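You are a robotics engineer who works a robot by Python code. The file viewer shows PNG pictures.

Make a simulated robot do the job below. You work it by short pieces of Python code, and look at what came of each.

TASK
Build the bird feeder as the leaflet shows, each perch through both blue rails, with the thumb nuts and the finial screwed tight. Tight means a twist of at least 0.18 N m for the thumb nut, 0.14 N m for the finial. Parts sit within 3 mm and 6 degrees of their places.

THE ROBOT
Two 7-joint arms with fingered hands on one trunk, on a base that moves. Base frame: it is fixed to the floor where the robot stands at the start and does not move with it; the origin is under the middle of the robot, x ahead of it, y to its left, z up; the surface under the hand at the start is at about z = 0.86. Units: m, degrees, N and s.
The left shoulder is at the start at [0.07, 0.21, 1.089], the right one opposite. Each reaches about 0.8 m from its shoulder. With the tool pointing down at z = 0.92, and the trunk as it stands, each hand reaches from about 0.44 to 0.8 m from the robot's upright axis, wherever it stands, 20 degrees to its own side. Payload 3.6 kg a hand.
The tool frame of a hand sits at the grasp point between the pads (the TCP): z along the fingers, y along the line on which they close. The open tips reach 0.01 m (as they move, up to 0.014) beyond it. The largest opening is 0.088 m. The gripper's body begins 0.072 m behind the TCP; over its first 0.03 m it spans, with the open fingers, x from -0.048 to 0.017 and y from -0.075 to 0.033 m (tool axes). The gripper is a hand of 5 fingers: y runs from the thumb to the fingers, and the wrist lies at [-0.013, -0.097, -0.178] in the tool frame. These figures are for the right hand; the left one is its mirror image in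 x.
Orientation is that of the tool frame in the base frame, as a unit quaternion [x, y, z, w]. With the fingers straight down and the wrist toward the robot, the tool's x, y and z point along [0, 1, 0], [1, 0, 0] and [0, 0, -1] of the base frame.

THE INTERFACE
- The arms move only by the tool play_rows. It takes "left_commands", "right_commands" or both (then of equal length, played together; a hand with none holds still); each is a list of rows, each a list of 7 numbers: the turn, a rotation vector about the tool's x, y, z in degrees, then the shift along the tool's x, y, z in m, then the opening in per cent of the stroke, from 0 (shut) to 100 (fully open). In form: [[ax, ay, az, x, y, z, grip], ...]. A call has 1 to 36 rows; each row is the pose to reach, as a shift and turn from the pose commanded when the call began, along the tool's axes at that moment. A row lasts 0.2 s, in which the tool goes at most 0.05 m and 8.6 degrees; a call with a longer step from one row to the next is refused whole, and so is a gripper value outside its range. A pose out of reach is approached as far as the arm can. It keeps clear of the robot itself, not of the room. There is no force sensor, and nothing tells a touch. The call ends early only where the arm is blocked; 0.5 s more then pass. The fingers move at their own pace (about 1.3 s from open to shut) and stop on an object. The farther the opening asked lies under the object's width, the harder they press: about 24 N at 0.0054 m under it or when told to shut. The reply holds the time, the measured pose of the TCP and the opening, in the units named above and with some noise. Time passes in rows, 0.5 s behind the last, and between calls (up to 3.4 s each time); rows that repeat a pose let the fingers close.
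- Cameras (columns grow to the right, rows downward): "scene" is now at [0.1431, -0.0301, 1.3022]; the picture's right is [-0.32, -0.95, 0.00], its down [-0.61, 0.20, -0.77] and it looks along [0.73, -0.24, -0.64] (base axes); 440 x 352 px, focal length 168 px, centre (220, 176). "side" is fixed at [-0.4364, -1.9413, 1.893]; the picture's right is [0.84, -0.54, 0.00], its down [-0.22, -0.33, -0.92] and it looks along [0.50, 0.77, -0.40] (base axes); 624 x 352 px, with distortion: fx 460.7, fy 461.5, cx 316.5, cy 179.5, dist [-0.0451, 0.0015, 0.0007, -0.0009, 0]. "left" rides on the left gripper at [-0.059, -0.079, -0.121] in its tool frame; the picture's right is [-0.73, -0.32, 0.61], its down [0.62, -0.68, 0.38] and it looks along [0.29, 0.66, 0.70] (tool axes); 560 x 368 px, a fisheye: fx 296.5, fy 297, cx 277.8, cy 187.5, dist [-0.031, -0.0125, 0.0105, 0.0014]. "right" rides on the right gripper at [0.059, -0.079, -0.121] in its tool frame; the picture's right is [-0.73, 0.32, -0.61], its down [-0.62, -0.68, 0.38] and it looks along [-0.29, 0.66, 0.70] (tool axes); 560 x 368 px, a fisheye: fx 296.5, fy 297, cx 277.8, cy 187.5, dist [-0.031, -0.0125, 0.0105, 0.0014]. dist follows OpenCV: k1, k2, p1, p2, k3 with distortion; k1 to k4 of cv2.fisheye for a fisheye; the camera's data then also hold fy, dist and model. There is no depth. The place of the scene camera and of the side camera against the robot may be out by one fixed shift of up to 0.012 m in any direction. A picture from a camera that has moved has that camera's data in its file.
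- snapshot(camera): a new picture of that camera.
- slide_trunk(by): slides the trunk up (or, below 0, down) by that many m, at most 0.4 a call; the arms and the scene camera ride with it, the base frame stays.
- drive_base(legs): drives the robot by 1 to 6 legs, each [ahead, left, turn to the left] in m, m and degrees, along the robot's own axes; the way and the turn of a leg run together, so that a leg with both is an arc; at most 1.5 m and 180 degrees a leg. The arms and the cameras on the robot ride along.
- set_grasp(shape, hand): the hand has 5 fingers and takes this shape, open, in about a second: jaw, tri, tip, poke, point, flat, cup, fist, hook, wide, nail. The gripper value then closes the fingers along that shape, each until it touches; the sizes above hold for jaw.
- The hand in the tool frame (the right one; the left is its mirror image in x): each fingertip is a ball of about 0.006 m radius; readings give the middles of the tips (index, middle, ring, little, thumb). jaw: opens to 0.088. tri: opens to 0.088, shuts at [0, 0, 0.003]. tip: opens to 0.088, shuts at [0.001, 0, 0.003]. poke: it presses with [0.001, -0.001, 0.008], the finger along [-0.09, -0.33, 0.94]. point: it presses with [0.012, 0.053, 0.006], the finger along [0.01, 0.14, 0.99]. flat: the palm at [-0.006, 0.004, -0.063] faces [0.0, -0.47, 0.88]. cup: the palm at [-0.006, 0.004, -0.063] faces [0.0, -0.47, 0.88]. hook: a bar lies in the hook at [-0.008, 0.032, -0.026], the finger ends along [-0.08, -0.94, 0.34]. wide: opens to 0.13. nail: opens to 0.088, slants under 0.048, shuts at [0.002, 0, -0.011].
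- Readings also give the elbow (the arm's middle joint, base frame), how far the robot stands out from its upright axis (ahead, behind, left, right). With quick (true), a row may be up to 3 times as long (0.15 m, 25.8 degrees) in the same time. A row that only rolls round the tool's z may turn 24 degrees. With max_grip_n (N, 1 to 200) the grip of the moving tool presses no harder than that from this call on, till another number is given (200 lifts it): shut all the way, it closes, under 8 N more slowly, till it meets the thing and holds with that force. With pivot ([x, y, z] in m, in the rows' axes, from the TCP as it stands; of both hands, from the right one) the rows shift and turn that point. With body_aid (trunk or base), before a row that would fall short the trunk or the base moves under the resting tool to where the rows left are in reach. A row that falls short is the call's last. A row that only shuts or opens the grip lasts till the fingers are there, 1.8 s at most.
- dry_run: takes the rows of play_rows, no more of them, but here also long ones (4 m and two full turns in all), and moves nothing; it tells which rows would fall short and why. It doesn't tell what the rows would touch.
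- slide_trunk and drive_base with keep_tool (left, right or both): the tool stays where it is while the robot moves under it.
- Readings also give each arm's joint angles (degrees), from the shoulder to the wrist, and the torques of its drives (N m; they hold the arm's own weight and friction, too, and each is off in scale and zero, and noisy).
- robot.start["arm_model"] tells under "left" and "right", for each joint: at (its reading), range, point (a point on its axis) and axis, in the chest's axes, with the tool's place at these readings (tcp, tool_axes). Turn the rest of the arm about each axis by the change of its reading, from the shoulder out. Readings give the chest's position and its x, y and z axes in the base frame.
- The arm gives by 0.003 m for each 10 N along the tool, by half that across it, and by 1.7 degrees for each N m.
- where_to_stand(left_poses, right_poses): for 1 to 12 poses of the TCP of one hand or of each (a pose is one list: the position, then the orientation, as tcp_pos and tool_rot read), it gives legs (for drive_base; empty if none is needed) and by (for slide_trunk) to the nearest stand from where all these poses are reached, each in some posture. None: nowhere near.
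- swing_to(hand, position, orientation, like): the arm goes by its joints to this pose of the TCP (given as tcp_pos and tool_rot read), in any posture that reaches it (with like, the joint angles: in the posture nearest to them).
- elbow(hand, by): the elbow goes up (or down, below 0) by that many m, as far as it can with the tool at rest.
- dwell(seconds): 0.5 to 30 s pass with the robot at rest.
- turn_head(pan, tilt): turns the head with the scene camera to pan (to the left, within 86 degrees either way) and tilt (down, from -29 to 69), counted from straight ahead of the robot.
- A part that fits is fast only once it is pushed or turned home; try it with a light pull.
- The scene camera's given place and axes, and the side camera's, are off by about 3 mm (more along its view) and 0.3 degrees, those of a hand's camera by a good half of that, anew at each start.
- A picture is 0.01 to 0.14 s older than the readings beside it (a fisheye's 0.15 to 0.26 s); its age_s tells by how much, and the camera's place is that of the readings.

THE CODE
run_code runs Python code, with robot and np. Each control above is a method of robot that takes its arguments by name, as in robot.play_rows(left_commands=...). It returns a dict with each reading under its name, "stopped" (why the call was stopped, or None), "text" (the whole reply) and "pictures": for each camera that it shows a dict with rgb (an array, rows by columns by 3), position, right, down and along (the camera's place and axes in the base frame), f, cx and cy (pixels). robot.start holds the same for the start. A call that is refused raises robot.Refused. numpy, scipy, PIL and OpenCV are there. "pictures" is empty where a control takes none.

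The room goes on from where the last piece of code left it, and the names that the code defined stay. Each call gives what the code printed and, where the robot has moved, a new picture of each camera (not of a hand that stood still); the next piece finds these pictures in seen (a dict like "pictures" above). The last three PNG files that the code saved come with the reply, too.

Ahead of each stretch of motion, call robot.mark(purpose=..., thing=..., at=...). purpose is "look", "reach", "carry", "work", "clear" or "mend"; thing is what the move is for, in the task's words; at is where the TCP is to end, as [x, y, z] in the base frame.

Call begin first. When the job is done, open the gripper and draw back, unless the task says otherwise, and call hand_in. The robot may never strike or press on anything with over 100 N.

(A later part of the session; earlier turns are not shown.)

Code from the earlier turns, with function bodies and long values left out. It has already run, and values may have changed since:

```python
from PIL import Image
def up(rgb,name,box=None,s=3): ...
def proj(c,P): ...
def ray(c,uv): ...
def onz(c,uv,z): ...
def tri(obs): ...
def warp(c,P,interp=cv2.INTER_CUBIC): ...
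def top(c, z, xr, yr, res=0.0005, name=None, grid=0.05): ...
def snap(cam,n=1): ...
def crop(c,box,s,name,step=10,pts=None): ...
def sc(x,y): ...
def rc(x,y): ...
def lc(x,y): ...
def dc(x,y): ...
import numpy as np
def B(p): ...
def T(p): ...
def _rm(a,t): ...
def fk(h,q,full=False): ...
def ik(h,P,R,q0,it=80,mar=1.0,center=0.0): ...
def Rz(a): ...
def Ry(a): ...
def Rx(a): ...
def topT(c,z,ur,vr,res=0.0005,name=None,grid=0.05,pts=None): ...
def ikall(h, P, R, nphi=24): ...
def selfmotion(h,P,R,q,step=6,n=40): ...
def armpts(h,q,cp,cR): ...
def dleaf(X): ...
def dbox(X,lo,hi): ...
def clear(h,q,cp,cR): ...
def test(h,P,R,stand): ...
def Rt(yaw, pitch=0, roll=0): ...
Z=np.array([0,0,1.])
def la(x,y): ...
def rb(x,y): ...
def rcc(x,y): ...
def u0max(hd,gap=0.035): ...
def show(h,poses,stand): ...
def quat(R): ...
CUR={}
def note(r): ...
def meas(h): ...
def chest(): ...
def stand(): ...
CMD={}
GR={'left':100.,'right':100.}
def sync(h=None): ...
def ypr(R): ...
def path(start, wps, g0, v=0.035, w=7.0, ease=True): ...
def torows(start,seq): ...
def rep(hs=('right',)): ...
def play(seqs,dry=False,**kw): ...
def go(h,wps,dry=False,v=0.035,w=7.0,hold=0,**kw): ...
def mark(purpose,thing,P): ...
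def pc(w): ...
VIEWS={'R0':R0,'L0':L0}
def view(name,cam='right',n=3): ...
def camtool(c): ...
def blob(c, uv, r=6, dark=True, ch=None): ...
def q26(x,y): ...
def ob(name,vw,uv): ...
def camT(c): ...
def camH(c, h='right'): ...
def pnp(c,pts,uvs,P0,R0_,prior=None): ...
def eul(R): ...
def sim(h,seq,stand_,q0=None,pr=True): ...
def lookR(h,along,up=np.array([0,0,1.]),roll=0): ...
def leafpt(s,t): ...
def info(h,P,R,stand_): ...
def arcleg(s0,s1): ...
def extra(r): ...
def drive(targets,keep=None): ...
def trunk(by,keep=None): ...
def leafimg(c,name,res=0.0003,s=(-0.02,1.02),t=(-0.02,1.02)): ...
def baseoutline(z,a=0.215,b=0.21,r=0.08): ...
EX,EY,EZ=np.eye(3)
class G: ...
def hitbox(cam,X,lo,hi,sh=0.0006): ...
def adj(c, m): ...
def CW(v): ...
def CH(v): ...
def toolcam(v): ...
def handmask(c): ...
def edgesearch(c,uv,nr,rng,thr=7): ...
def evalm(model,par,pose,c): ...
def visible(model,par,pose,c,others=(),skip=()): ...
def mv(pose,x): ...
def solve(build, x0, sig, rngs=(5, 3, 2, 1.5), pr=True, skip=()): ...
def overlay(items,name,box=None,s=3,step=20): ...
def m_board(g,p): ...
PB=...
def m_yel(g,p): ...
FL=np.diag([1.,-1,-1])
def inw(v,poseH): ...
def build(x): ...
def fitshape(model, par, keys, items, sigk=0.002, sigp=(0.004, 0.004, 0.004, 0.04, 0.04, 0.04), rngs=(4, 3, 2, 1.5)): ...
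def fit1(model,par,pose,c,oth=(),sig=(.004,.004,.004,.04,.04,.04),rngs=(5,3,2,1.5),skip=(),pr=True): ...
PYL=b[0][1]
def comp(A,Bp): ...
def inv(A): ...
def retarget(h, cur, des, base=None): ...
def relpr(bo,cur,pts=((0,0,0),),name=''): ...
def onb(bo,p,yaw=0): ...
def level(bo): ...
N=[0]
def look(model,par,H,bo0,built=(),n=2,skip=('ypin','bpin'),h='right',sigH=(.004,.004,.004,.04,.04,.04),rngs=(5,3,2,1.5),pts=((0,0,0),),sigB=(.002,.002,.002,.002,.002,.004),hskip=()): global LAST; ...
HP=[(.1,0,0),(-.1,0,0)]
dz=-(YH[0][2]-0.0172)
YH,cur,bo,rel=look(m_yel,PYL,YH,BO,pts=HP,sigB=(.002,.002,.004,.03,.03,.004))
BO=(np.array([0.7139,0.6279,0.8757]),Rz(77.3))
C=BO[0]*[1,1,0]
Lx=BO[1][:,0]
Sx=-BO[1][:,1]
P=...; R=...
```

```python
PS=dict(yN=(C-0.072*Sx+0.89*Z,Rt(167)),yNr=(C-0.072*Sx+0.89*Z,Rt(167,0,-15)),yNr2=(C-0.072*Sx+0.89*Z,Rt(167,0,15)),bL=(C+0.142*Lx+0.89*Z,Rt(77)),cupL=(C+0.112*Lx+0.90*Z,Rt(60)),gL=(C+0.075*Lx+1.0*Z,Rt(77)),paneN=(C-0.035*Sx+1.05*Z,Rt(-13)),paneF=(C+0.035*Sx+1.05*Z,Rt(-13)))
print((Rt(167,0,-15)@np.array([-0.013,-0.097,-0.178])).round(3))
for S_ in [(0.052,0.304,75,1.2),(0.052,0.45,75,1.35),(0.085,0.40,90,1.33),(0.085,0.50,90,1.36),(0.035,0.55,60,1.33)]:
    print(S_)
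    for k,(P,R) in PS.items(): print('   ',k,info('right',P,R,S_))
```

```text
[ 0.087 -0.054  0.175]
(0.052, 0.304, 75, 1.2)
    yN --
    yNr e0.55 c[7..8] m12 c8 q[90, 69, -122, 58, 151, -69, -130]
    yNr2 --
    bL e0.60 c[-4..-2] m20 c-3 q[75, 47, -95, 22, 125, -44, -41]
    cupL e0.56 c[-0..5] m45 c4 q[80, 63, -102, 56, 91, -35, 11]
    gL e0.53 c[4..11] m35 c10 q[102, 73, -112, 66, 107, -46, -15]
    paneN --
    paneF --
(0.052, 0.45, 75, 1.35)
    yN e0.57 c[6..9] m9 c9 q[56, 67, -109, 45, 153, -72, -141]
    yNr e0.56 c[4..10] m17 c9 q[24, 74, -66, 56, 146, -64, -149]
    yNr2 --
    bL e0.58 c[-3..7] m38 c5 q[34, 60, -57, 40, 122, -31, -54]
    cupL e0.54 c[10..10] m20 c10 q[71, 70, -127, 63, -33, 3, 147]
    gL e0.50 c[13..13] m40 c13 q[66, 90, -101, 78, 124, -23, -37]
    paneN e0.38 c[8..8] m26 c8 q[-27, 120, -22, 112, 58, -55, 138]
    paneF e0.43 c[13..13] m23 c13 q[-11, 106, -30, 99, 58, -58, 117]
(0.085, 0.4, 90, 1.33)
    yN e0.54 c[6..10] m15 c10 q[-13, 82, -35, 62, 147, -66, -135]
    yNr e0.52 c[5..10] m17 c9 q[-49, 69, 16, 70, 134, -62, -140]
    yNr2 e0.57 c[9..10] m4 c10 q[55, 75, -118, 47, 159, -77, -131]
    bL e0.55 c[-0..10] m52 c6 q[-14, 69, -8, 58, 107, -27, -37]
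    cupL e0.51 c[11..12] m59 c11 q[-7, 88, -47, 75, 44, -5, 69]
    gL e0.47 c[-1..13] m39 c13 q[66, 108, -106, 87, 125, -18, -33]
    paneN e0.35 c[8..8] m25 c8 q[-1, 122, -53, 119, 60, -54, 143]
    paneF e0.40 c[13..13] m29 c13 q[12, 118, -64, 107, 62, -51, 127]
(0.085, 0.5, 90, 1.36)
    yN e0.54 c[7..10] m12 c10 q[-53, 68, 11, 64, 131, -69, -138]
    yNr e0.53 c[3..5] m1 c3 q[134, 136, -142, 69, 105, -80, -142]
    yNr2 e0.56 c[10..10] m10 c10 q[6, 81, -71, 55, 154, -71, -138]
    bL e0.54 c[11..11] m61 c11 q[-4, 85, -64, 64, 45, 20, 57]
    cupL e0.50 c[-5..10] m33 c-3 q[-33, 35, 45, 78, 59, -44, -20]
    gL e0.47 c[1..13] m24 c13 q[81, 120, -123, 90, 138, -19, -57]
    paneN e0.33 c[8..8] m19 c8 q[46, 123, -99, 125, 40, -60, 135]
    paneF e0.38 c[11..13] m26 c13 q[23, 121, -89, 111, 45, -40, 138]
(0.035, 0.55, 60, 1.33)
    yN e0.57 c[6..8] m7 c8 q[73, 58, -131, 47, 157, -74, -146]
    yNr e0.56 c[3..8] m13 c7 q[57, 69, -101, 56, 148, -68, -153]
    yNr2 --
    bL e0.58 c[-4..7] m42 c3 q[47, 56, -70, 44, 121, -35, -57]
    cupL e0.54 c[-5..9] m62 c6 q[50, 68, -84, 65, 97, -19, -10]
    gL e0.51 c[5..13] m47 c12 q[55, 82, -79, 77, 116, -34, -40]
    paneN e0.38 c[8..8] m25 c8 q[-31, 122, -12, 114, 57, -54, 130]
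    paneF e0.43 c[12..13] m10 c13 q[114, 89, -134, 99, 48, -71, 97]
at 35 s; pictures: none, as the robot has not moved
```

```python
P,R=CMD['right']
r=go('right',[(P-0.0045*Z,R,0)],v=0.005,hold=0)
mark('clear','yellow rail',P+0.03*Z)
r=go('right',[(None,None,pc(0.036)),(P+0.03*Z,R,None,0.015)])
trunk(0.13)
BUILT=[(m_yel,PYL,(np.array([0,-0.072,0.]),np.eye(3)))]
def lookb(bo0=None,built=None,n=2,h='right',skip=('ypin','bpin'),rngs=(5,3,2,1.5),sigB=(.002,.002,.002,.002,.002,.006),v=None):
    global LAST
    bo0=BO if bo0 is None else bo0; built=BUILT if built is None else built
    if v is None: N[0]+=1; v='v%d'%N[0]; view(v,h,n)
    c=CW(v)
    def build(x):
        bo=mv(bo0,x); objs=[(m_board,PB,bo)]+[(m,p,comp(bo,po)) for m,p,po in built]
        return [(m,p,po,c,[o for j,o in enumerate(objs) if j!=i]) for i,(m,p,po) in enumerate(objs)]
    x,sd=solve(build,np.zeros(6),sigB,rngs,True,skip); bo=mv(bo0,x); LAST=build(x)
    print(v,'board',bo[0].round(4),eul(bo[1]).round(2),'sd',(sd[:3]*1000).round(2)); return bo
bo=lookb(); overlay(LAST,'a.png',None,2.5)
for S_ in [(0.052,-0.15,75,1.33),(0.052,-0.05,75,1.33),(0.052,0.05,75,1.33)]:
    print(S_)
    for k,(P,R) in dict(Y2=((0.52,-0.055,0.88),Rt(90,0,-10)),Y2h=((0.52,-0.055,0.98),Rt(90,0,-10)),B1=((0.495,0.228,0.88),Rt(90)),gab=((0.72,-0.06,0.97),Rt(90))).items(): print('   ',k,info('right',P,R,S_))
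```

```text
right P [0.7753 0.561  0.8882] ypr [-2.52  0.43  4.8 ] err mm [-2.1  0.6  0. ] open 0.006 
   q [73.1, 86.0, -96.5, 86.4, 48.3, -60.7, 99.1] tq [6.88, 2.85, 5.22, -0.24, -0.38, 0.21, 0.24] elbow [0.58  0.283 1.182] clear {'leaf': 0.091, 'table': 0.107}
   stand [ 0.052  0.304 75.2  ] chest z 1.1991 t 35.2
right P [0.7752 0.5607 0.9245] ypr [-2.52  0.49  4.65] err mm [-2.2  0.3  1.8] open 0.0354 
   q [75.6, 88.5, -93.1, 89.1, 49.8, -65.3, 95.1] tq [6.97, 3.65, 5.59, -0.4, -0.37, 0.1, 0.07] elbow [0.577 0.273 1.187] clear {'leaf': 0.093}
   stand [ 0.052  0.304 75.2  ] chest z 1.1991 t 37.9
right P [0.7772 0.5614 1.0548] ypr [-2.52  0.43  4.8 ] err mm [0. 0. 0.] open 0.0354 
   q [78.0, 88.4, -95.7, 88.9, 49.9, -65.3, 95.1] tq [7.26, 2.86, 5.78, 0.06, -0.45, 0.02, 0.1] elbow [0.578 0.273 1.316] clear {}
   stand [ 0.052  0.304 75.2  ] chest z 1.3301 t 40.0
   fit n/med px: [(91, 0.15), (128, 0.1)]
v12 board [0.713  0.6301 0.8742] [77.27 -0.03 -0.05] sd [0.09 0.11 0.24]
(0.052, -0.15, 75, 1.33)
    Y2 e0.36 c[10..10] m26 c10 q[37, 97, -115, 118, -55, -32, 119]
    Y2h e0.29 c[14..14] m10 c14 q[86, 133, -131, 134, 45, -21, 3]
    B1 e0.45 c[10..10] m50 c10 q[55, 66, -96, 94, 35, -22, 50]
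    gab e0.50 c[5..5] m20 c5 q[93, 111, -127, 80, 140, -38, -79]
(0.052, -0.05, 75, 1.33)
    Y2 e0.37 c[10..10] m30 c10 q[17, 98, -115, 114, -78, -46, 140]
    Y2h e0.31 c[14..14] m15 c14 q[53, 131, -128, 129, 77, 14, -30]
    B1 e0.40 c[10..10] m36 c10 q[38, 80, -89, 108, 11, -20, 68]
    gab e0.51 c[5..5] m21 c5 q[103, 125, -126, 75, 130, -53, -85]
(0.052, 0.05, 75, 1.33)
    Y2 e0.42 c[10..10] m16 c10 q[8, 92, -125, 104, 93, 65, -30]
    Y2h e0.36 c[14..14] m21 c14 q[9, 114, -125, 118, 80, 60, -27]
    B1 e0.37 c[10..10] m28 c10 q[53, 91, -118, 116, -33, -19, 108]
    gab e0.54 c[5..5] m19 c5 q[98, 128, -128, 63, 144, -61, -103]
at 40 s; pictures: scene, right, left, side, a.png
```

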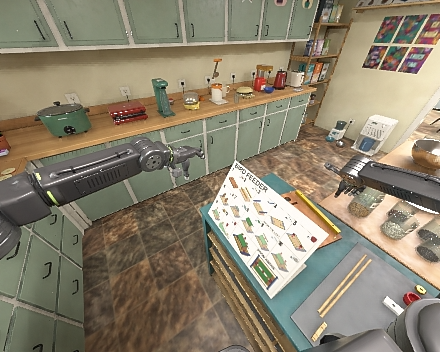

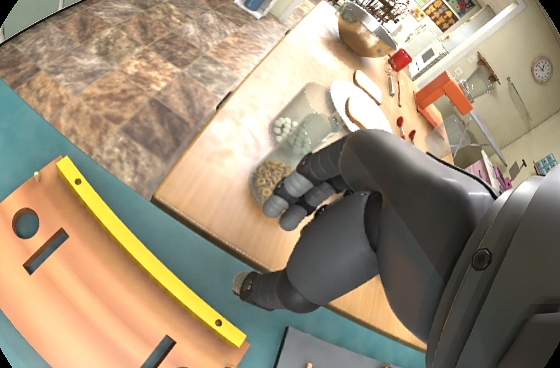

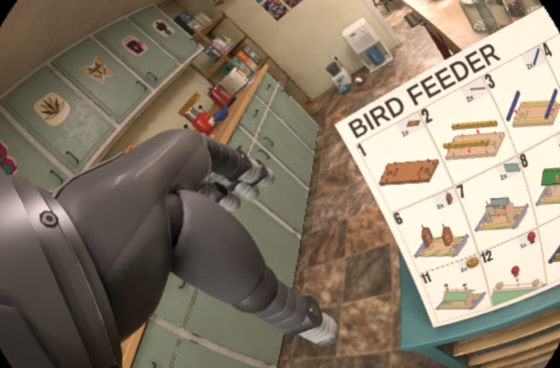

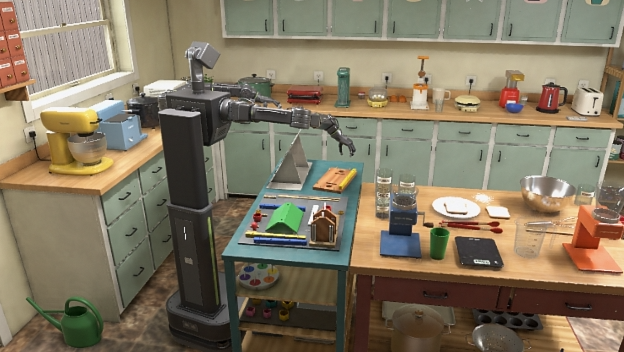

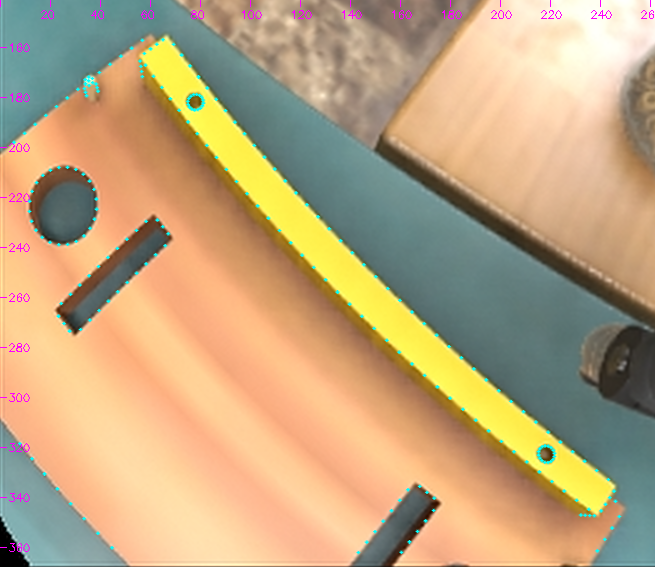

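```python
lib7=r'''
def sp(s): return np.array([s[0],s[1],0.]),Rz(s[2])
def ridepose(pose,s_to,s_from=None):
    # the pose to take now so that, riding to stand s_to, the tool arrives at pose
    s_from=stand() if s_from is None else s_from
    return comp(sp(s_from),comp(inv(sp(s_to)),(np.array(pose[0],float),pose[1])))
def here(): return (*stand(),CUR['chest position'][2])
def shape(s,h='right'):
    r=note(robot.set_grasp(shape=s,hand=h)); extra(r); GR[h]=100.; return r
def head(pan,tilt):
    r=note(robot.turn_head(pan=pan,tilt=tilt)); extra(r); return r
def check(seqs):
    n=max(len(s) for s in seqs.values()); seqs={h:s+[s[-1]]*(n-len(s)) for h,s in seqs.items()}
    idx=np.unique(np.linspace(0,n-1,min(n,36)).round().astype(int))
    r=robot.dry_run(**{h+'_commands':torows(CMD[h],[s[i] for i in idx]) for h,s in seqs.items()})
    ok='every row is in reach' in r['text']
    if not ok: print('DRY:',[l for l in r['text'].split('\n') if 'fingertips' not in l])
    return ok
def cgo(h,wps,v=0.035,w=7.0,hold=0,**kw):
    s=path(CMD[h],wps,GR[h],v,w); s=s+[s[-1]]*hold
    assert check({h:s}); return play({h:s},**kw)
'''
exec(lib7); open('/workdir/lib7.py','w').write(lib7)
SP=(-0.04,-0.08,70)
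print(info('right',(0.52,-0.055,0.88),Rt(90,0,-10),(*SP,1.33)))
rp=ridepose(((0.52,-0.055,0.975),Rt(90,0,-10)),SP); print(rp[0],ypr(rp[1]))
pk=comp(sp(stand()),(np.array([0.42,0.2,1.17]),Rt(-10,25))); print(info('left',*pk,here()))
sR=path(CMD['right'],[(rp[0],rp[1],None)],GR['right']); sL=path(CMD['left'],[(pk[0],pk[1],100)],100)
sim('right',sR,here());print(check({'right':sR,'left':sL}))
```

```text
e0.43 c[10..10] m43 c10 q[20, 98, -98, 101, 84, 26, -19]
[0.60714626 0.38011576 0.975     ] [ 95.2   0.  -10. ]
--
0 [0.772 0.556 1.053] [0. 1. 4.] [ 77.  89. -96.  89.  50. -63.  93.] err 0.000 0.0 leaf 0.146 [0.58 0.27 1.32]
3 [0.74  0.522 1.037] [19.  3.  2.] [ 75.  99. -99. 102.  44. -51.  84.] err 0.000 0.0 leaf 0.117 [0.56 0.22 1.33]
6 [0.708 0.488 1.022] [37.  3. -1.] [  71.  107. -103.  109.   38.  -37.   73.] err 0.000 0.0 leaf 0.074 [0.55 0.18 1.35]
9 [0.676 0.454 1.007] [56.  3. -4.] [  66.  113. -106.  113.   33.  -21.   62.] err 0.000 0.0 leaf 0.058 [0.53 0.15 1.36]
12 [0.644 0.419 0.992] [74.  2. -7.] [  59.  117. -108.  115.   27.   -6.   51.] err 0.000 0.0 leaf 0.095 [0.52 0.14 1.38]
15 [0.612 0.385 0.977] [ 92.   0. -10.] [  55.  119. -112.  115.   19.    6.   42.] err 0.000 0.0 leaf 0.11 [0.52 0.14 1.39]
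16 [0.607 0.38  0.975] [ 95.   0. -10.] [  54.  119. -112.  114.   17.    8.   40.] err 0.000 0.0 leaf 0.11 [0.52 0.14 1.39]
DRY: ['left hand would fall short: row 11, 12, 13, 14, 15, 16, 17 (row 11: joint 4 at its end (1 is at the shoulder); short by 0.021 m and 3.0 degrees; the last pose is in reach with the trunk moved by -0.2 m; with body_aid the robot looks for a place from which the rows are in reach)']
False
at 40 s; pictures: scene, side
```

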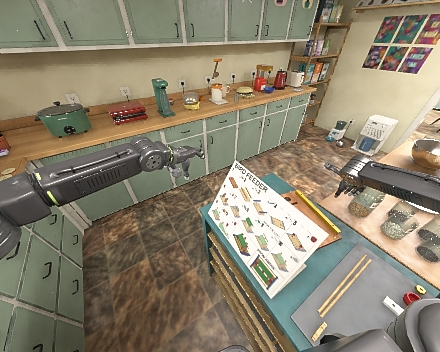

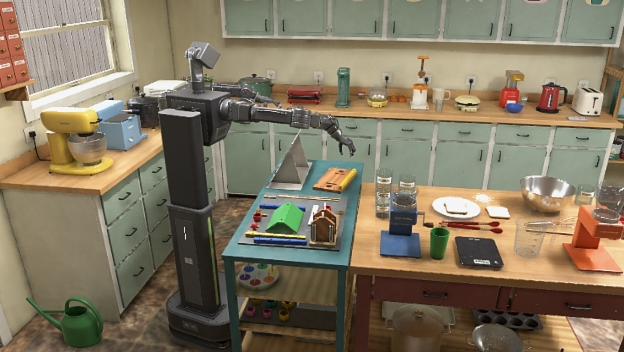

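```python
pk=comp(sp(stand()),(np.array([0.53,0.17,1.17]),Rt(-15,15))); print(info('left',*pk,here()))
sL=path(CMD['left'],[(pk[0],pk[1],100)],100)
assert check({'right':sR,'left':sL})
mark('reach','yellow rail',(0.52,-0.055,0.88))
play({'right':sR,'left':sL})
shape('tri'); head(-60,52)
drive([SP])
c=view('y2a'); print(CUR['right_fingertips'])
topT(CW('y2a'),0.888,(0.33,0.75),(-0.2,0.25),0.0005,'a.png');
```

```text
e0.33 c[45..45] m20 c45 q[116, 56, -124, 124, 42, -46, 77]
right P [0.6069 0.3769 0.9732] ypr [ 95.27   0.07 -10.24] err mm [-0.2 -3.2 -1.8] open 0.0354 
   q [55.6, 120.0, -113.3, 115.3, 15.3, 7.6, 41.3] tq [-0.8, 6.26, 2.97, -0.06, 0.1, 0.42, 0.12] elbow [0.513 0.134 1.396] clear {'leaf': 0.111}
left P [0.0208 0.8592 1.1702] ypr [60.3  14.87 -0.27] err mm [-1.9 -1.2  0.2] open 0.0878 
   q [92.7, 61.6, -95.5, 124.7, 44.3, -55.7, 63.9] tq [12.5, -0.7, 8.07, -0.49, -0.42, 0.38, 0.07] elbow [-0.339  0.651  1.336] clear {}
   stand [ 0.052  0.304 75.2  ] chest z 1.3299 t 44.4
left P [-0.016   0.4818  1.1711] ypr [54.88 14.92  0.19] err mm [0. 0. 0.] open 0.0878 
   q [92.7, 61.5, -95.5, 124.6, 44.1, -55.9, 63.8] tq [12.34, -0.69, 8.24, 0.13, -0.5, 0.29, 0.1] elbow [-0.39   0.311  1.335] clear {}
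right P [ 0.5208 -0.0521  0.9742] ypr [ 89.8   -0.1  -10.09] err mm [0. 0. 0.] open 0.083 
   q [55.5, 120.0, -113.2, 115.3, 15.3, 7.6, 41.4] tq [-1.07, 6.84, 3.19, -0.41, 0.06, 0.38, 0.11] elbow [ 0.407 -0.29   1.392] clear {}
   stand [-0.037 -0.078 69.8  ] chest z 1.3306 t 50.0
[[0.007, 0.0496, 0.0024], [-0.0083, 0.0503, 0.0033], [-0.0209, -0.0051, -0.0458], [-0.0313, -0.0067, -0.0521], [0.0007, -0.0502, 0.0007]]
at 50 s; pictures: scene, right, left, side, a.png
```

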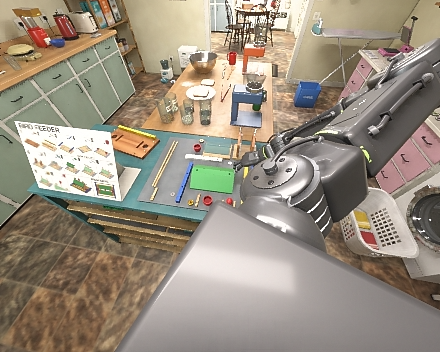

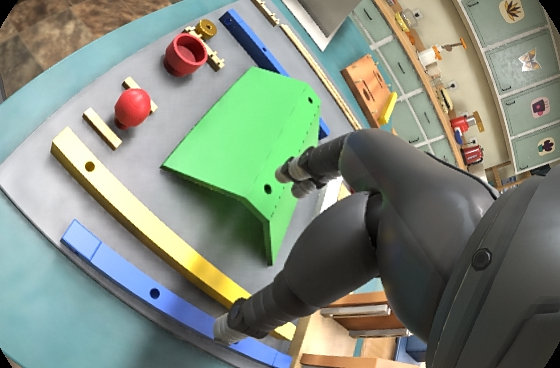

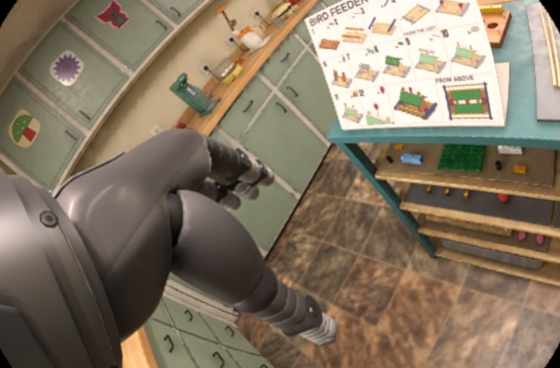

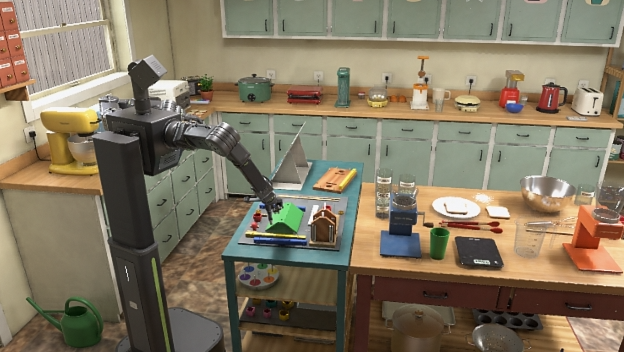

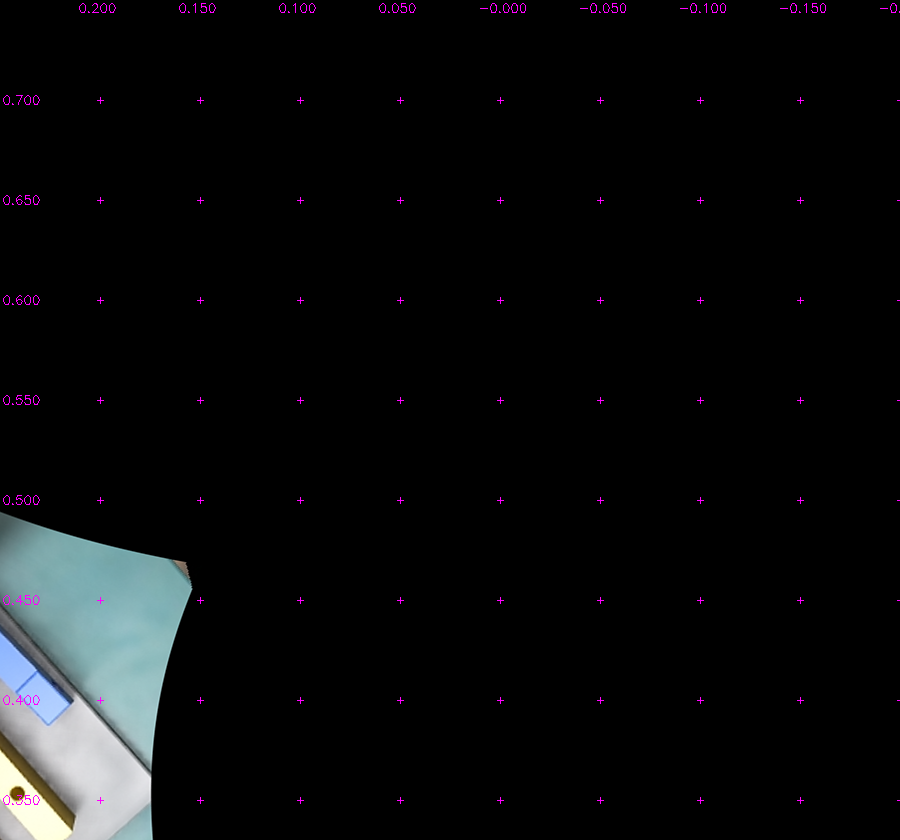

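```python
c=CW('y2a')
print(onz(c,[(90,166),(68,127),(51,143),(154,293),(77,219),(61,241),(160,166)],0.888).round(4))
print(onz(c,[(268,189),(311,100)],0.92).round(4),onz(c,[(161,167),(272,264),(253,67)],0.870).round(4))
im=top(c,0.888,(0.36,0.72),(-0.13,0.13),0.0004,'a.png',0.02)
crop(VIEWS['y2a'],(30,0,400,368),3,'b.png',20);
```

```text
[[ 0.4252 -0.0514  0.888 ]
 [ 0.3933 -0.0441  0.888 ]
 [ 0.3933 -0.0616  0.888 ]
 [ 0.5134 -0.0895  0.888 ]
 [ 0.4419 -0.0847  0.888 ]
 [ 0.4421 -0.1031  0.888 ]
 [ 0.4638 -0.0104  0.888 ]]
[[0.5389 0.0262 0.92  ]
 [0.5366 0.1791 0.92  ]] [[0.467  0.0007 0.87  ]
 [0.6123 0.0069 0.87  ]
 [0.465  0.2028 0.87  ]]
at 50 s; pictures: a.png, b.png
```

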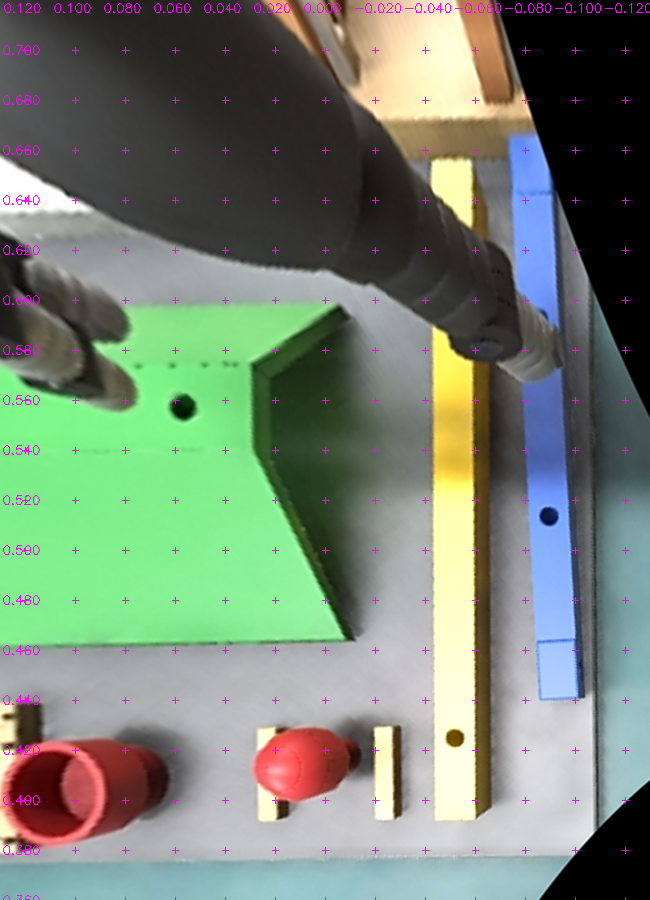

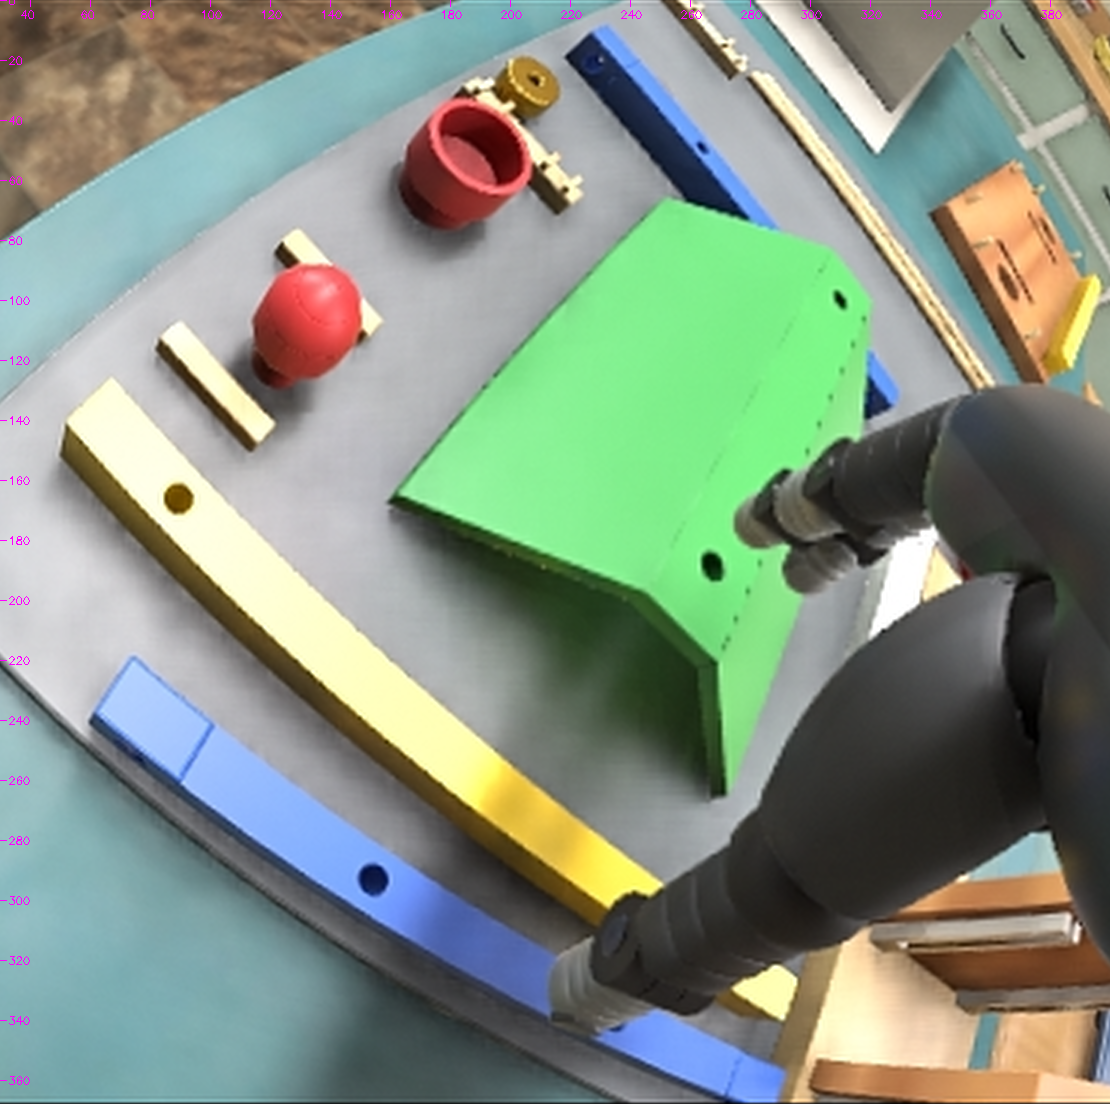

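```python
src=open('/workdir/lib3.py').read().replace("@R0_,g+(g1-g)*t))","@R0_,g1))")
open('/workdir/lib3.py','w').write(src)
i=src.index('def path'); j=src.index('def torows'); exec(src[i:j])
ZM=0.868
Y2=fit1(m_yel,PYL,(np.array([0.5252,-0.0512,ZM]),Rz(0.3)),CW('y2a'),sig=(.004,.004,.002,.003,.003,.03)); print(Y2[0],eul(Y2[1]))
yaw=90+eul(Y2[1])[0]; Pg=Y2[0]*[1,1,0]+[-0.004,0,0.881]
cgo('right',[(Pg+0.075*Z,Rt(yaw,0,-10),pc(0.026),0.007),(Pg+0.025*Z,None,None,0.025)],hold=1)
c=view('y2b'); print(CUR['right_fingertips'])
Y2b=fit1(m_yel,PYL,Y2,CW('y2b'),sig=(.004,.004,.002,.003,.003,.03)); print(Y2b[0],eul(Y2b[1]))
rel=comp(inv(Y2b),toolcam('y2b')); print('tips in rail frame',((c['tips']@rel[1].T+rel[0])*1000).round(1).tolist())
```

```text
fit n/med px: [(115, 0.12)]
   sd mm [0.19 0.33 0.86] deg [0.16 0.17 0.08]
[ 0.52497521 -0.05088911  0.86739064] [ 0.31550648 -0.01378547  0.08943419]
right P [ 0.5234 -0.0521  0.9038] ypr [ 90.38  -0.15 -10.1 ] err mm [ 2.4 -1.2 -2.2] open 0.0254 
   q [79.1, 113.5, -137.3, 104.9, 16.6, 7.3, 33.9] tq [-1.13, 2.54, 3.33, 0.46, 0.01, 0.26, 0.13] elbow [ 0.42  -0.286  1.33 ] clear {'gables': 0.115}
   stand [-0.037 -0.078 69.8  ] chest z 1.3302 t 51.9
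[[0.0075, 0.0192, 0.003], [-0.006, 0.0186, 0.0029], [-0.0209, -0.0051, -0.0458], [-0.0313, -0.0067, -0.0521], [-0.0002, -0.0192, 0.0033]]
   fit n/med px: [(144, 0.12)]
   sd mm [0.13 0.11 0.17] deg [0.15 0.11 0.07]
[ 0.52218847 -0.05251143  0.86636834] [ 0.38384415 -0.02185654  0.19844522]
tips in rail frame [[-5.5, 20.1, 32.4], [7.8, 19.6, 34.8], [14.2, -3.8, 85.5], [23.3, -5.3, 93.5], [2.3, -18.2, 33.6]]
at 52 s; pictures: scene, right, side
```

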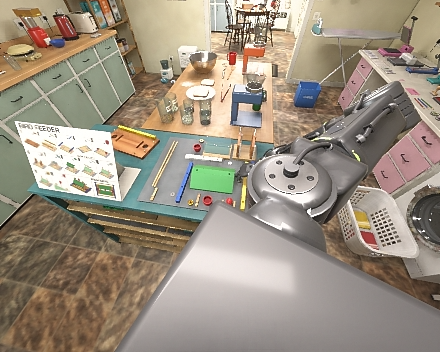

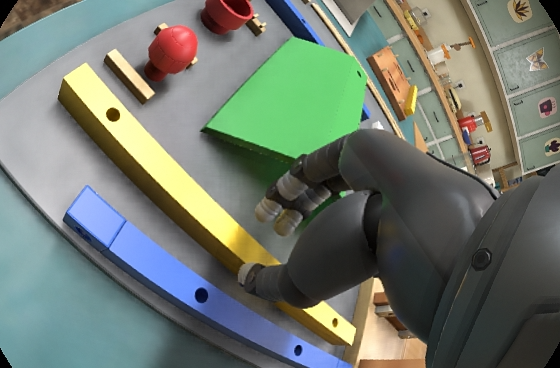

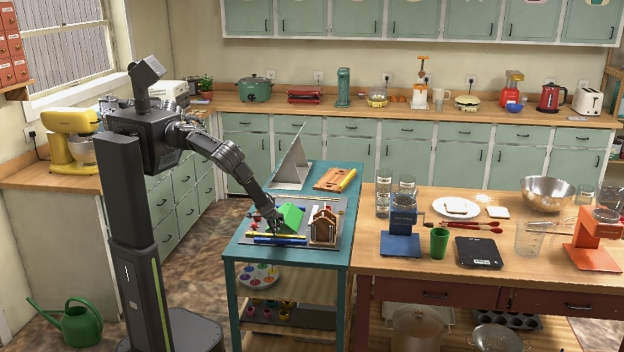

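```python
P,R=CMD['right']
go('right',[(P+[0,-0.0007,-0.0235],R,None,0.012)],hold=1)
c=view('y2c',n=1)
Y2c=fit1(m_yel,PYL,Y2b,CW('y2c'),sig=(.004,.004,.002,.003,.003,.03))
rel=comp(inv(Y2c),toolcam('y2c')); tp=(c['tips']@rel[1].T+rel[0]); print('tips in rail frame',(tp*1000).round(1).tolist())
YH=inv(rel)
if abs(tp[4,1]+0.019)<0.004 and abs(tp[4,2]-0.01)<0.003 and np.linalg.norm(Y2c[0]-Y2b[0])<0.004:
    go('right',[(None,None,0)],max_grip_n=12)
    mark('carry','yellow rail',C-0.072*Sx+0.89*Z)
    P,R=CMD['right']; go('right',[(P+0.03*Z,R,0,0.012),(P+0.11*Z,R,0)])
    print(CUR['right_fingertips']); view('y2d')
    YH=fit1(m_yel,PYL,YH,CH('y2d'),rngs=(10,6,3,2,1.5)); print(YH[0],eul(YH[1]@FL))
    overlay([(m_yel,PYL,YH,CH('y2d'),[])],'a.png',(0,0,400,368),2);
```

```text
right P [ 0.5222 -0.0521  0.8808] ypr [ 90.38  -0.15 -10.1 ] err mm [ 1.2 -0.5 -1.7] open 0.0261 
   q [87.1, 112.1, -146.3, 101.7, 25.9, 7.7, 23.5] tq [-1.33, 0.15, 3.15, -0.03, 0.1, 0.38, 0.07] elbow [ 0.42  -0.277  1.309] clear {'gables': 0.117, 'table': 0.102}
   stand [-0.037 -0.078 69.8  ] chest z 1.3293 t 52.7
   fit n/med px: [(136, 0.09)]
   sd mm [0.13 0.11 0.15] deg [0.14 0.1  0.07]
tips in rail frame [[-8.4, 19.3, 13.4], [4.9, 18.8, 15.8], [11.3, -4.6, 66.5], [20.5, -6.1, 74.5], [-1.1, -19.5, 16.4]]
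at 53 s; pictures: scene, right, side
```

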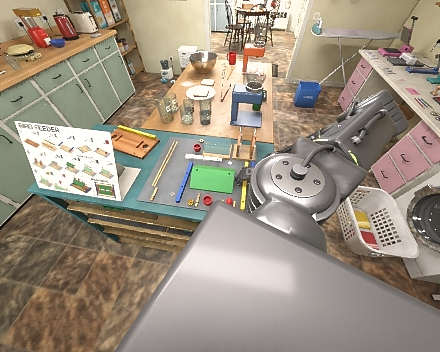

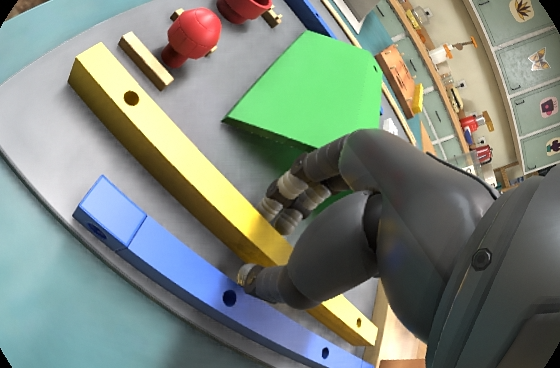

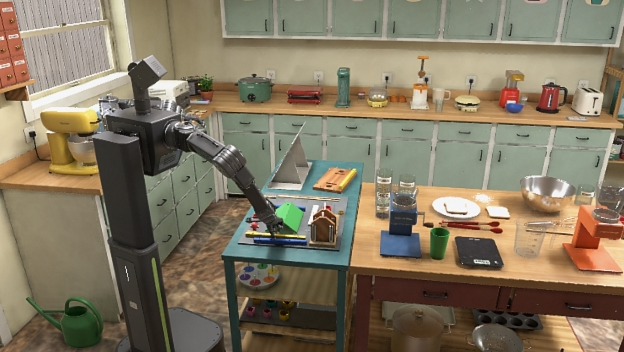

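```python
c=view('y2c',n=2)
Y2c=fit1(m_yel,PYL,Y2c,CW('y2c'),sig=(.004,.004,.004,.003,.003,.03)); print(Y2c[0],eul(Y2c[1]),toolcam('y2c')[0],toolcam('y2b')[0])
rel=comp(inv(Y2c),toolcam('y2c')); tp=(c['tips']@rel[1].T+rel[0]); print('tips in rail frame',(tp*1000).round(1).tolist(),c['tips'])
overlay([(m_yel,PYL,Y2c,CW('y2c'),[])],'a.png',(50,20,400,368),2.6);
```

```text
fit n/med px: [(136, 0.13)]
   sd mm [0.12 0.11 0.15] deg [0.14 0.1  0.07]
[ 0.52336321 -0.05272115  0.8635571 ] [0.26323704 0.06391523 0.29076841] [ 0.52193223 -0.05261743  0.88123813] [ 0.52364624 -0.05163526  0.90308612]
tips in rail frame [[-8.4, 19.3, 13.3], [4.9, 18.8, 15.7], [11.3, -4.5, 66.4], [20.4, -6.0, 74.4], [-1.1, -19.4, 16.4]] [[ 0.0075  0.0192  0.003 ]
 [-0.006   0.0186  0.0029]
 [-0.0209 -0.0051 -0.0458]
 [-0.0313 -0.0067 -0.0521]
 [ 0.     -0.0196  0.0015]]
at 53 s; pictures: a.png
```

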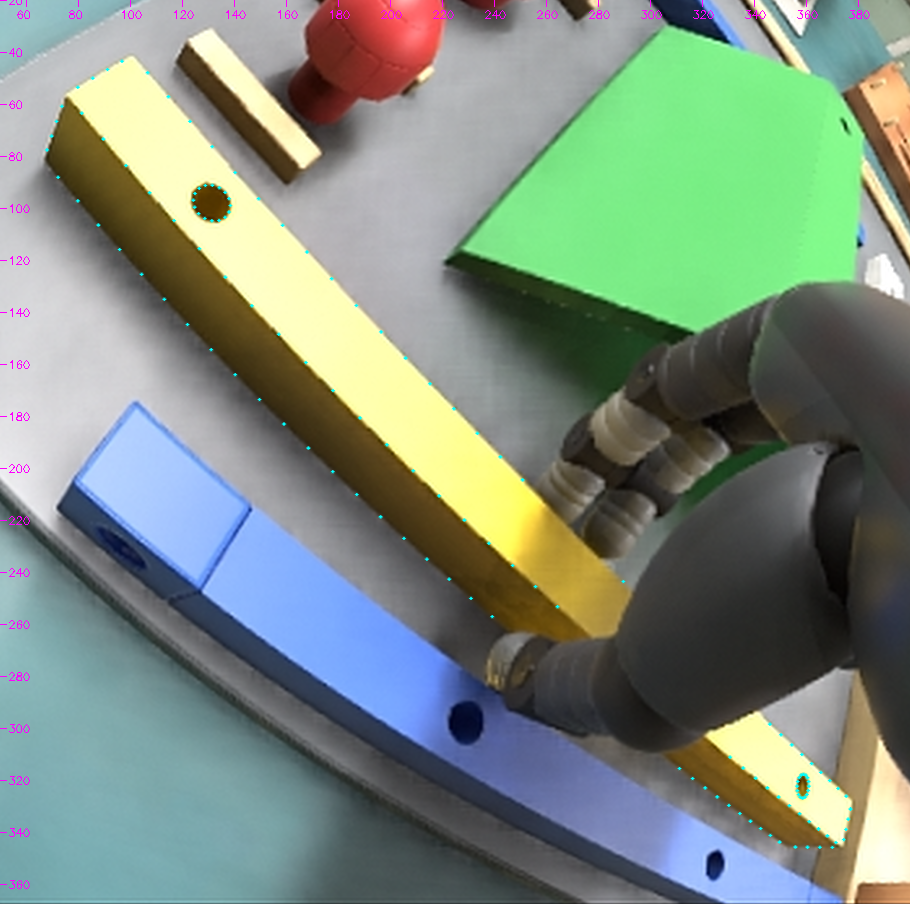

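```python
P,R=CMD['right']
cgo('right',[(P+[0,0.0004,-0.0045],R,None,0.012)],hold=1)
go('right',[(None,None,0)],max_grip_n=12)
print(CUR['right_fingertips'])
mark('carry','yellow rail',C-0.072*Sx+0.89*Z)
P,R=CMD['right']; cgo('right',[(P+0.03*Z,R,0,0.012),(P+0.11*Z,R,0)])
print(CUR['right_fingertips']); view('y2d')
YH=inv(rel); YH=(YH[0]+[0,0,-0.0045],YH[1])
YH=fit1(m_yel,PYL,YH,CH('y2d'),rngs=(12,6,3,2,1.5)); print(YH[0],eul(YH[1]@FL))
rel=inv(YH); print('tips in rail frame',((VIEWS['y2d']['tips']@rel[1].T+rel[0])*1000).round(1).tolist())
overlay([(m_yel,PYL,YH,CH('y2d'),[])],'a.png',(0,0,400,368),2);
```

```text
right P [ 0.5191 -0.0509  0.8789] ypr [ 90.43   0.42 -10.01] err mm [-1.9  0.3  0.9] open 0.0267 
   q [83.4, 108.2, -146.8, 100.8, 52.4, 11.0, -0.1] tq [-3.25, 0.48, 0.34, -0.71, -0.13, -0.92, 0.04] elbow [ 0.434 -0.26   1.315] clear {'gables': 0.119, 'table': 0.099}
   stand [-0.037 -0.078 69.8  ] chest z 1.3314 t 53.6
right P [ 0.5195 -0.0473  0.8813] ypr [ 90.34   0.69 -10.03] err mm [-1.5  3.9  3.3] open 0.009 
   q [83.2, 108.3, -146.3, 101.0, 52.3, 11.1, 0.0] tq [-4.55, 2.13, -3.01, -1.13, -0.23, -1.75, -0.02] elbow [ 0.433 -0.263  1.317] clear {'gables': 0.118, 'table': 0.1}
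   stand [-0.037 -0.078 69.8  ] chest z 1.3309 t 55.0
[[0.0081, 0.0106, 0.006], [-0.0076, 0.0125, 0.0048], [-0.0209, -0.0051, -0.0458], [-0.0313, -0.0067, -0.0521], [0.0004, -0.0154, 0.0029]]
right P [ 0.5224 -0.0526  0.9876] ypr [90.52 -0.2  -9.99] err mm [ 1.4 -1.4 -0.4] open 0.0102 
   q [42.9, 119.6, -105.2, 116.0, 42.5, 11.2, 17.6] tq [-0.94, 8.06, 2.56, -0.91, 0.11, 0.53, 0.13] elbow [ 0.416 -0.265  1.422] clear {}
   stand [-0.037 -0.078 69.8  ] chest z 1.3335 t 57.2
[[0.0078, 0.0083, 0.0029], [-0.0068, 0.0097, 0.0028], [-0.0215, -0.0045, -0.0551], [-0.0311, -0.0053, -0.0588], [0.0008, -0.0144, 0.002]]
   fit n/med px: [(135, 0.11)]
   sd mm [0.13 0.11 0.14] deg [0.25 0.1  0.08]
[-0.00058625 -0.00277585  0.01340327] [176.52689202 -13.25788419   1.63059914]
tips in rail frame [[-9.9, 11.8, 8.1], [4.3, 12.4, 11.6], [4.5, -1.0, 71.5], [12.9, -2.2, 77.3], [-4.6, -11.2, 10.9]]
at 57 s; pictures: scene, right, side, a.png
```

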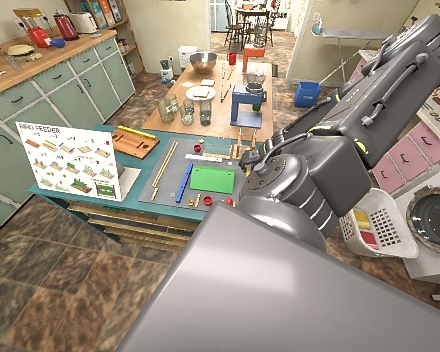

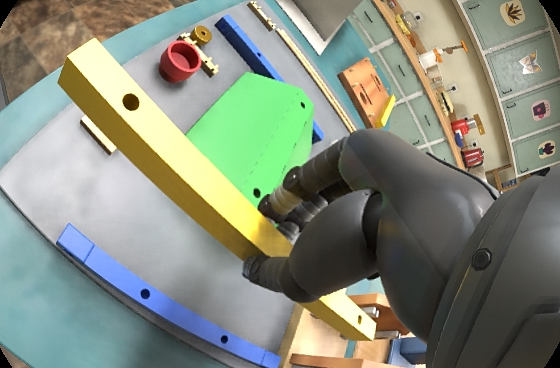

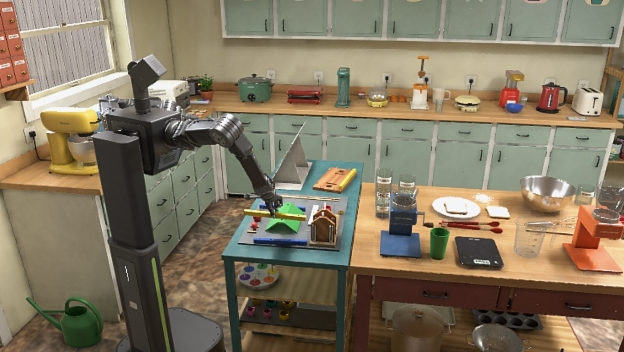

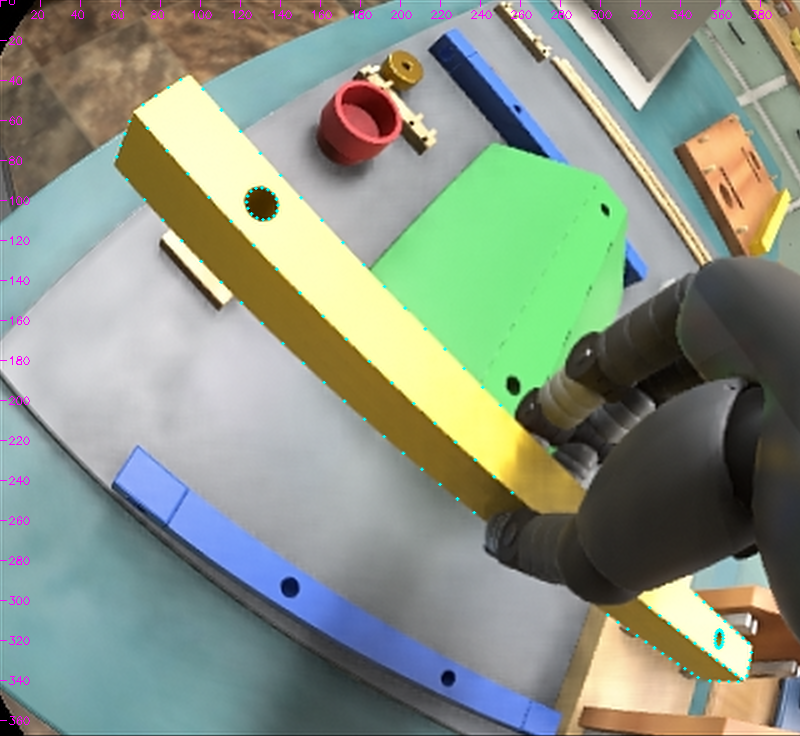

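```python
lib8=r'''
def m_blue(g,p):
    a,b,h,e=p['a'],p['b'],p['h'],p['e']
    g.box([-a,-b,0],[a,b,h],(36,4,4))
    for sx in(-1,1):
        g.circle((sx*p['hx'],0,h),p['hr'],n=16)
        g.cur='ph'
        for sy in(-1,1): g.circle((sx*p['px'],sy*b,p['pz']),p['pr'],ax=sy*EY,n=12)
        g.cur=''
def m_roof(g,p):
    a,f,w,h,e=p['a'],p['f'],p['w'],p['h'],p['e']
    sl=np.array([0,w-f,e-h]); sl/=np.linalg.norm(sl); nn=np.array([0,-sl[2],sl[1]]); t=p['t']
    for sy in(-1,1):
        S=np.array([1,sy,1]); n1=nn*S
        g.cur='eave'; g.line((-a,sy*w,e),(a,sy*w,e),24,[n1,sl*S])
        g.cur='ridge'; g.line((-a,sy*f,h),(a,sy*f,h),12,[EZ])
        for sx in(-1,1):
            g.cur='end'; g.line((sx*a,sy*f,h),(sx*a,sy*w,e),12,[n1,sx*EX])
            g.cur='under'; g.line(np.array((sx*a,sy*f,h))-n1*t,np.array((sx*a,sy*w,e))-n1*t,8,[sx*EX])
    for sx in(-1,1):
        g.cur='end'; g.line((sx*a,-f,h),(sx*a,f,h),6,[EZ])
        g.cur='hole'; g.circle((sx*p['hx'],0,h),p['hr'],n=16)
    g.occ.append((np.array([-a,-f,h-0.012]),np.array([a,f,h-0.001])))
'''
exec(lib8); open('/workdir/lib8.py','w').write(lib8)
PBL=dict(a=0.114,b=0.008,h=0.02,e=0.022,hx=0.04,hr=0.0035,px=0.103,pz=0.01,pr=0.005)
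PRF=dict(a=0.1,f=0.015,w=0.073,h=0.052,e=0.003,t=0.004,hx=0.075,hr=0.004)
B2=(np.array([0.5545,-0.087,0.867]),Rz(3.3)); RF=(np.array([0.538,0.102,0.867]),Rz(90.8))
flat=(.004,.004,.002,.002,.002,.03)
b=fitshape(m_blue,PBL,['a','b','h','hr','px','pz','pr'],[(B2,CW(v),[]) for v in ['y2a','y2b','y2c','y2d']],sigp=flat,rngs=(6,4,3,2,1.5))
for it in b: print(it[2][0].round(4),eul(it[2][1]).round(2))
PBL=b[0][1]; B2=b[-1][2]; im1=overlay([b[1]],None,(50,170,370,368),2.5)
b=fitshape(m_roof,PRF,['a','f','w','h','e','t','hr'],[(RF,CW('y2a'),[]),(RF,CW('y2b'),[]),(RF,CW('y2d'),[(m_yel,PYL,inw('y2d',YH))]),(RF,CW('R0'),[])],sigp=flat,rngs=(6,4,3,2,1.5))
for it in b: print(it[2][0].round(4),eul(it[2][1]).round(2))
PRF=b[0][1]; RF=b[2][2]; im2=overlay([b[0]],None,(100,55,420,275),2.5)
Image.fromarray(np.vstack([im1,im2])).save('a.png')
```

```text
fit n/med px: [(108, 0.1), (135, 0.12), (126, 0.19), (145, 0.1)]
{'a': (120.94, 0.29), 'b': (8.73, 0.04), 'h': (0.74, 0.26), 'hr': (4.13, 0.05), 'px': (107.5, 0.28), 'pz': (1.45, 0.41), 'pr': (1.22, 0.14)}
[ 0.5608 -0.0832  0.8676] [ 3.01 -0.    0.  ]
[ 0.5577 -0.0851  0.8738] [ 3.14 -0.01  0.  ]
[ 0.5599 -0.0849  0.8717] [ 3.   -0.03  0.01]
[ 0.5592 -0.0861  0.867 ] [3.67 0.02 0.  ]
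   fit n/med px: [(151, 0.13), (87, 0.12), (91, 0.14), (88, 0.19)]
{'a': (97.9, 0.2), 'f': (13.54, 0.12), 'w': (71.99, 0.21), 'h': (53.37, 0.87), 'e': (6.45, 0.93), 't': (0.04, 0.17), 'hr': (4.17, 0.09)}
[0.5364 0.1003 0.8676] [91.07 -0.05  0.02]
[0.5334 0.0982 0.8676] [91.18  0.01 -0.01]
[0.535  0.0985 0.8691] [91.18 -0.1   0.02]
[0.5334 0.0981 0.8685] [91.   -0.02  0.07]
at 57 s; pictures: a.png
```

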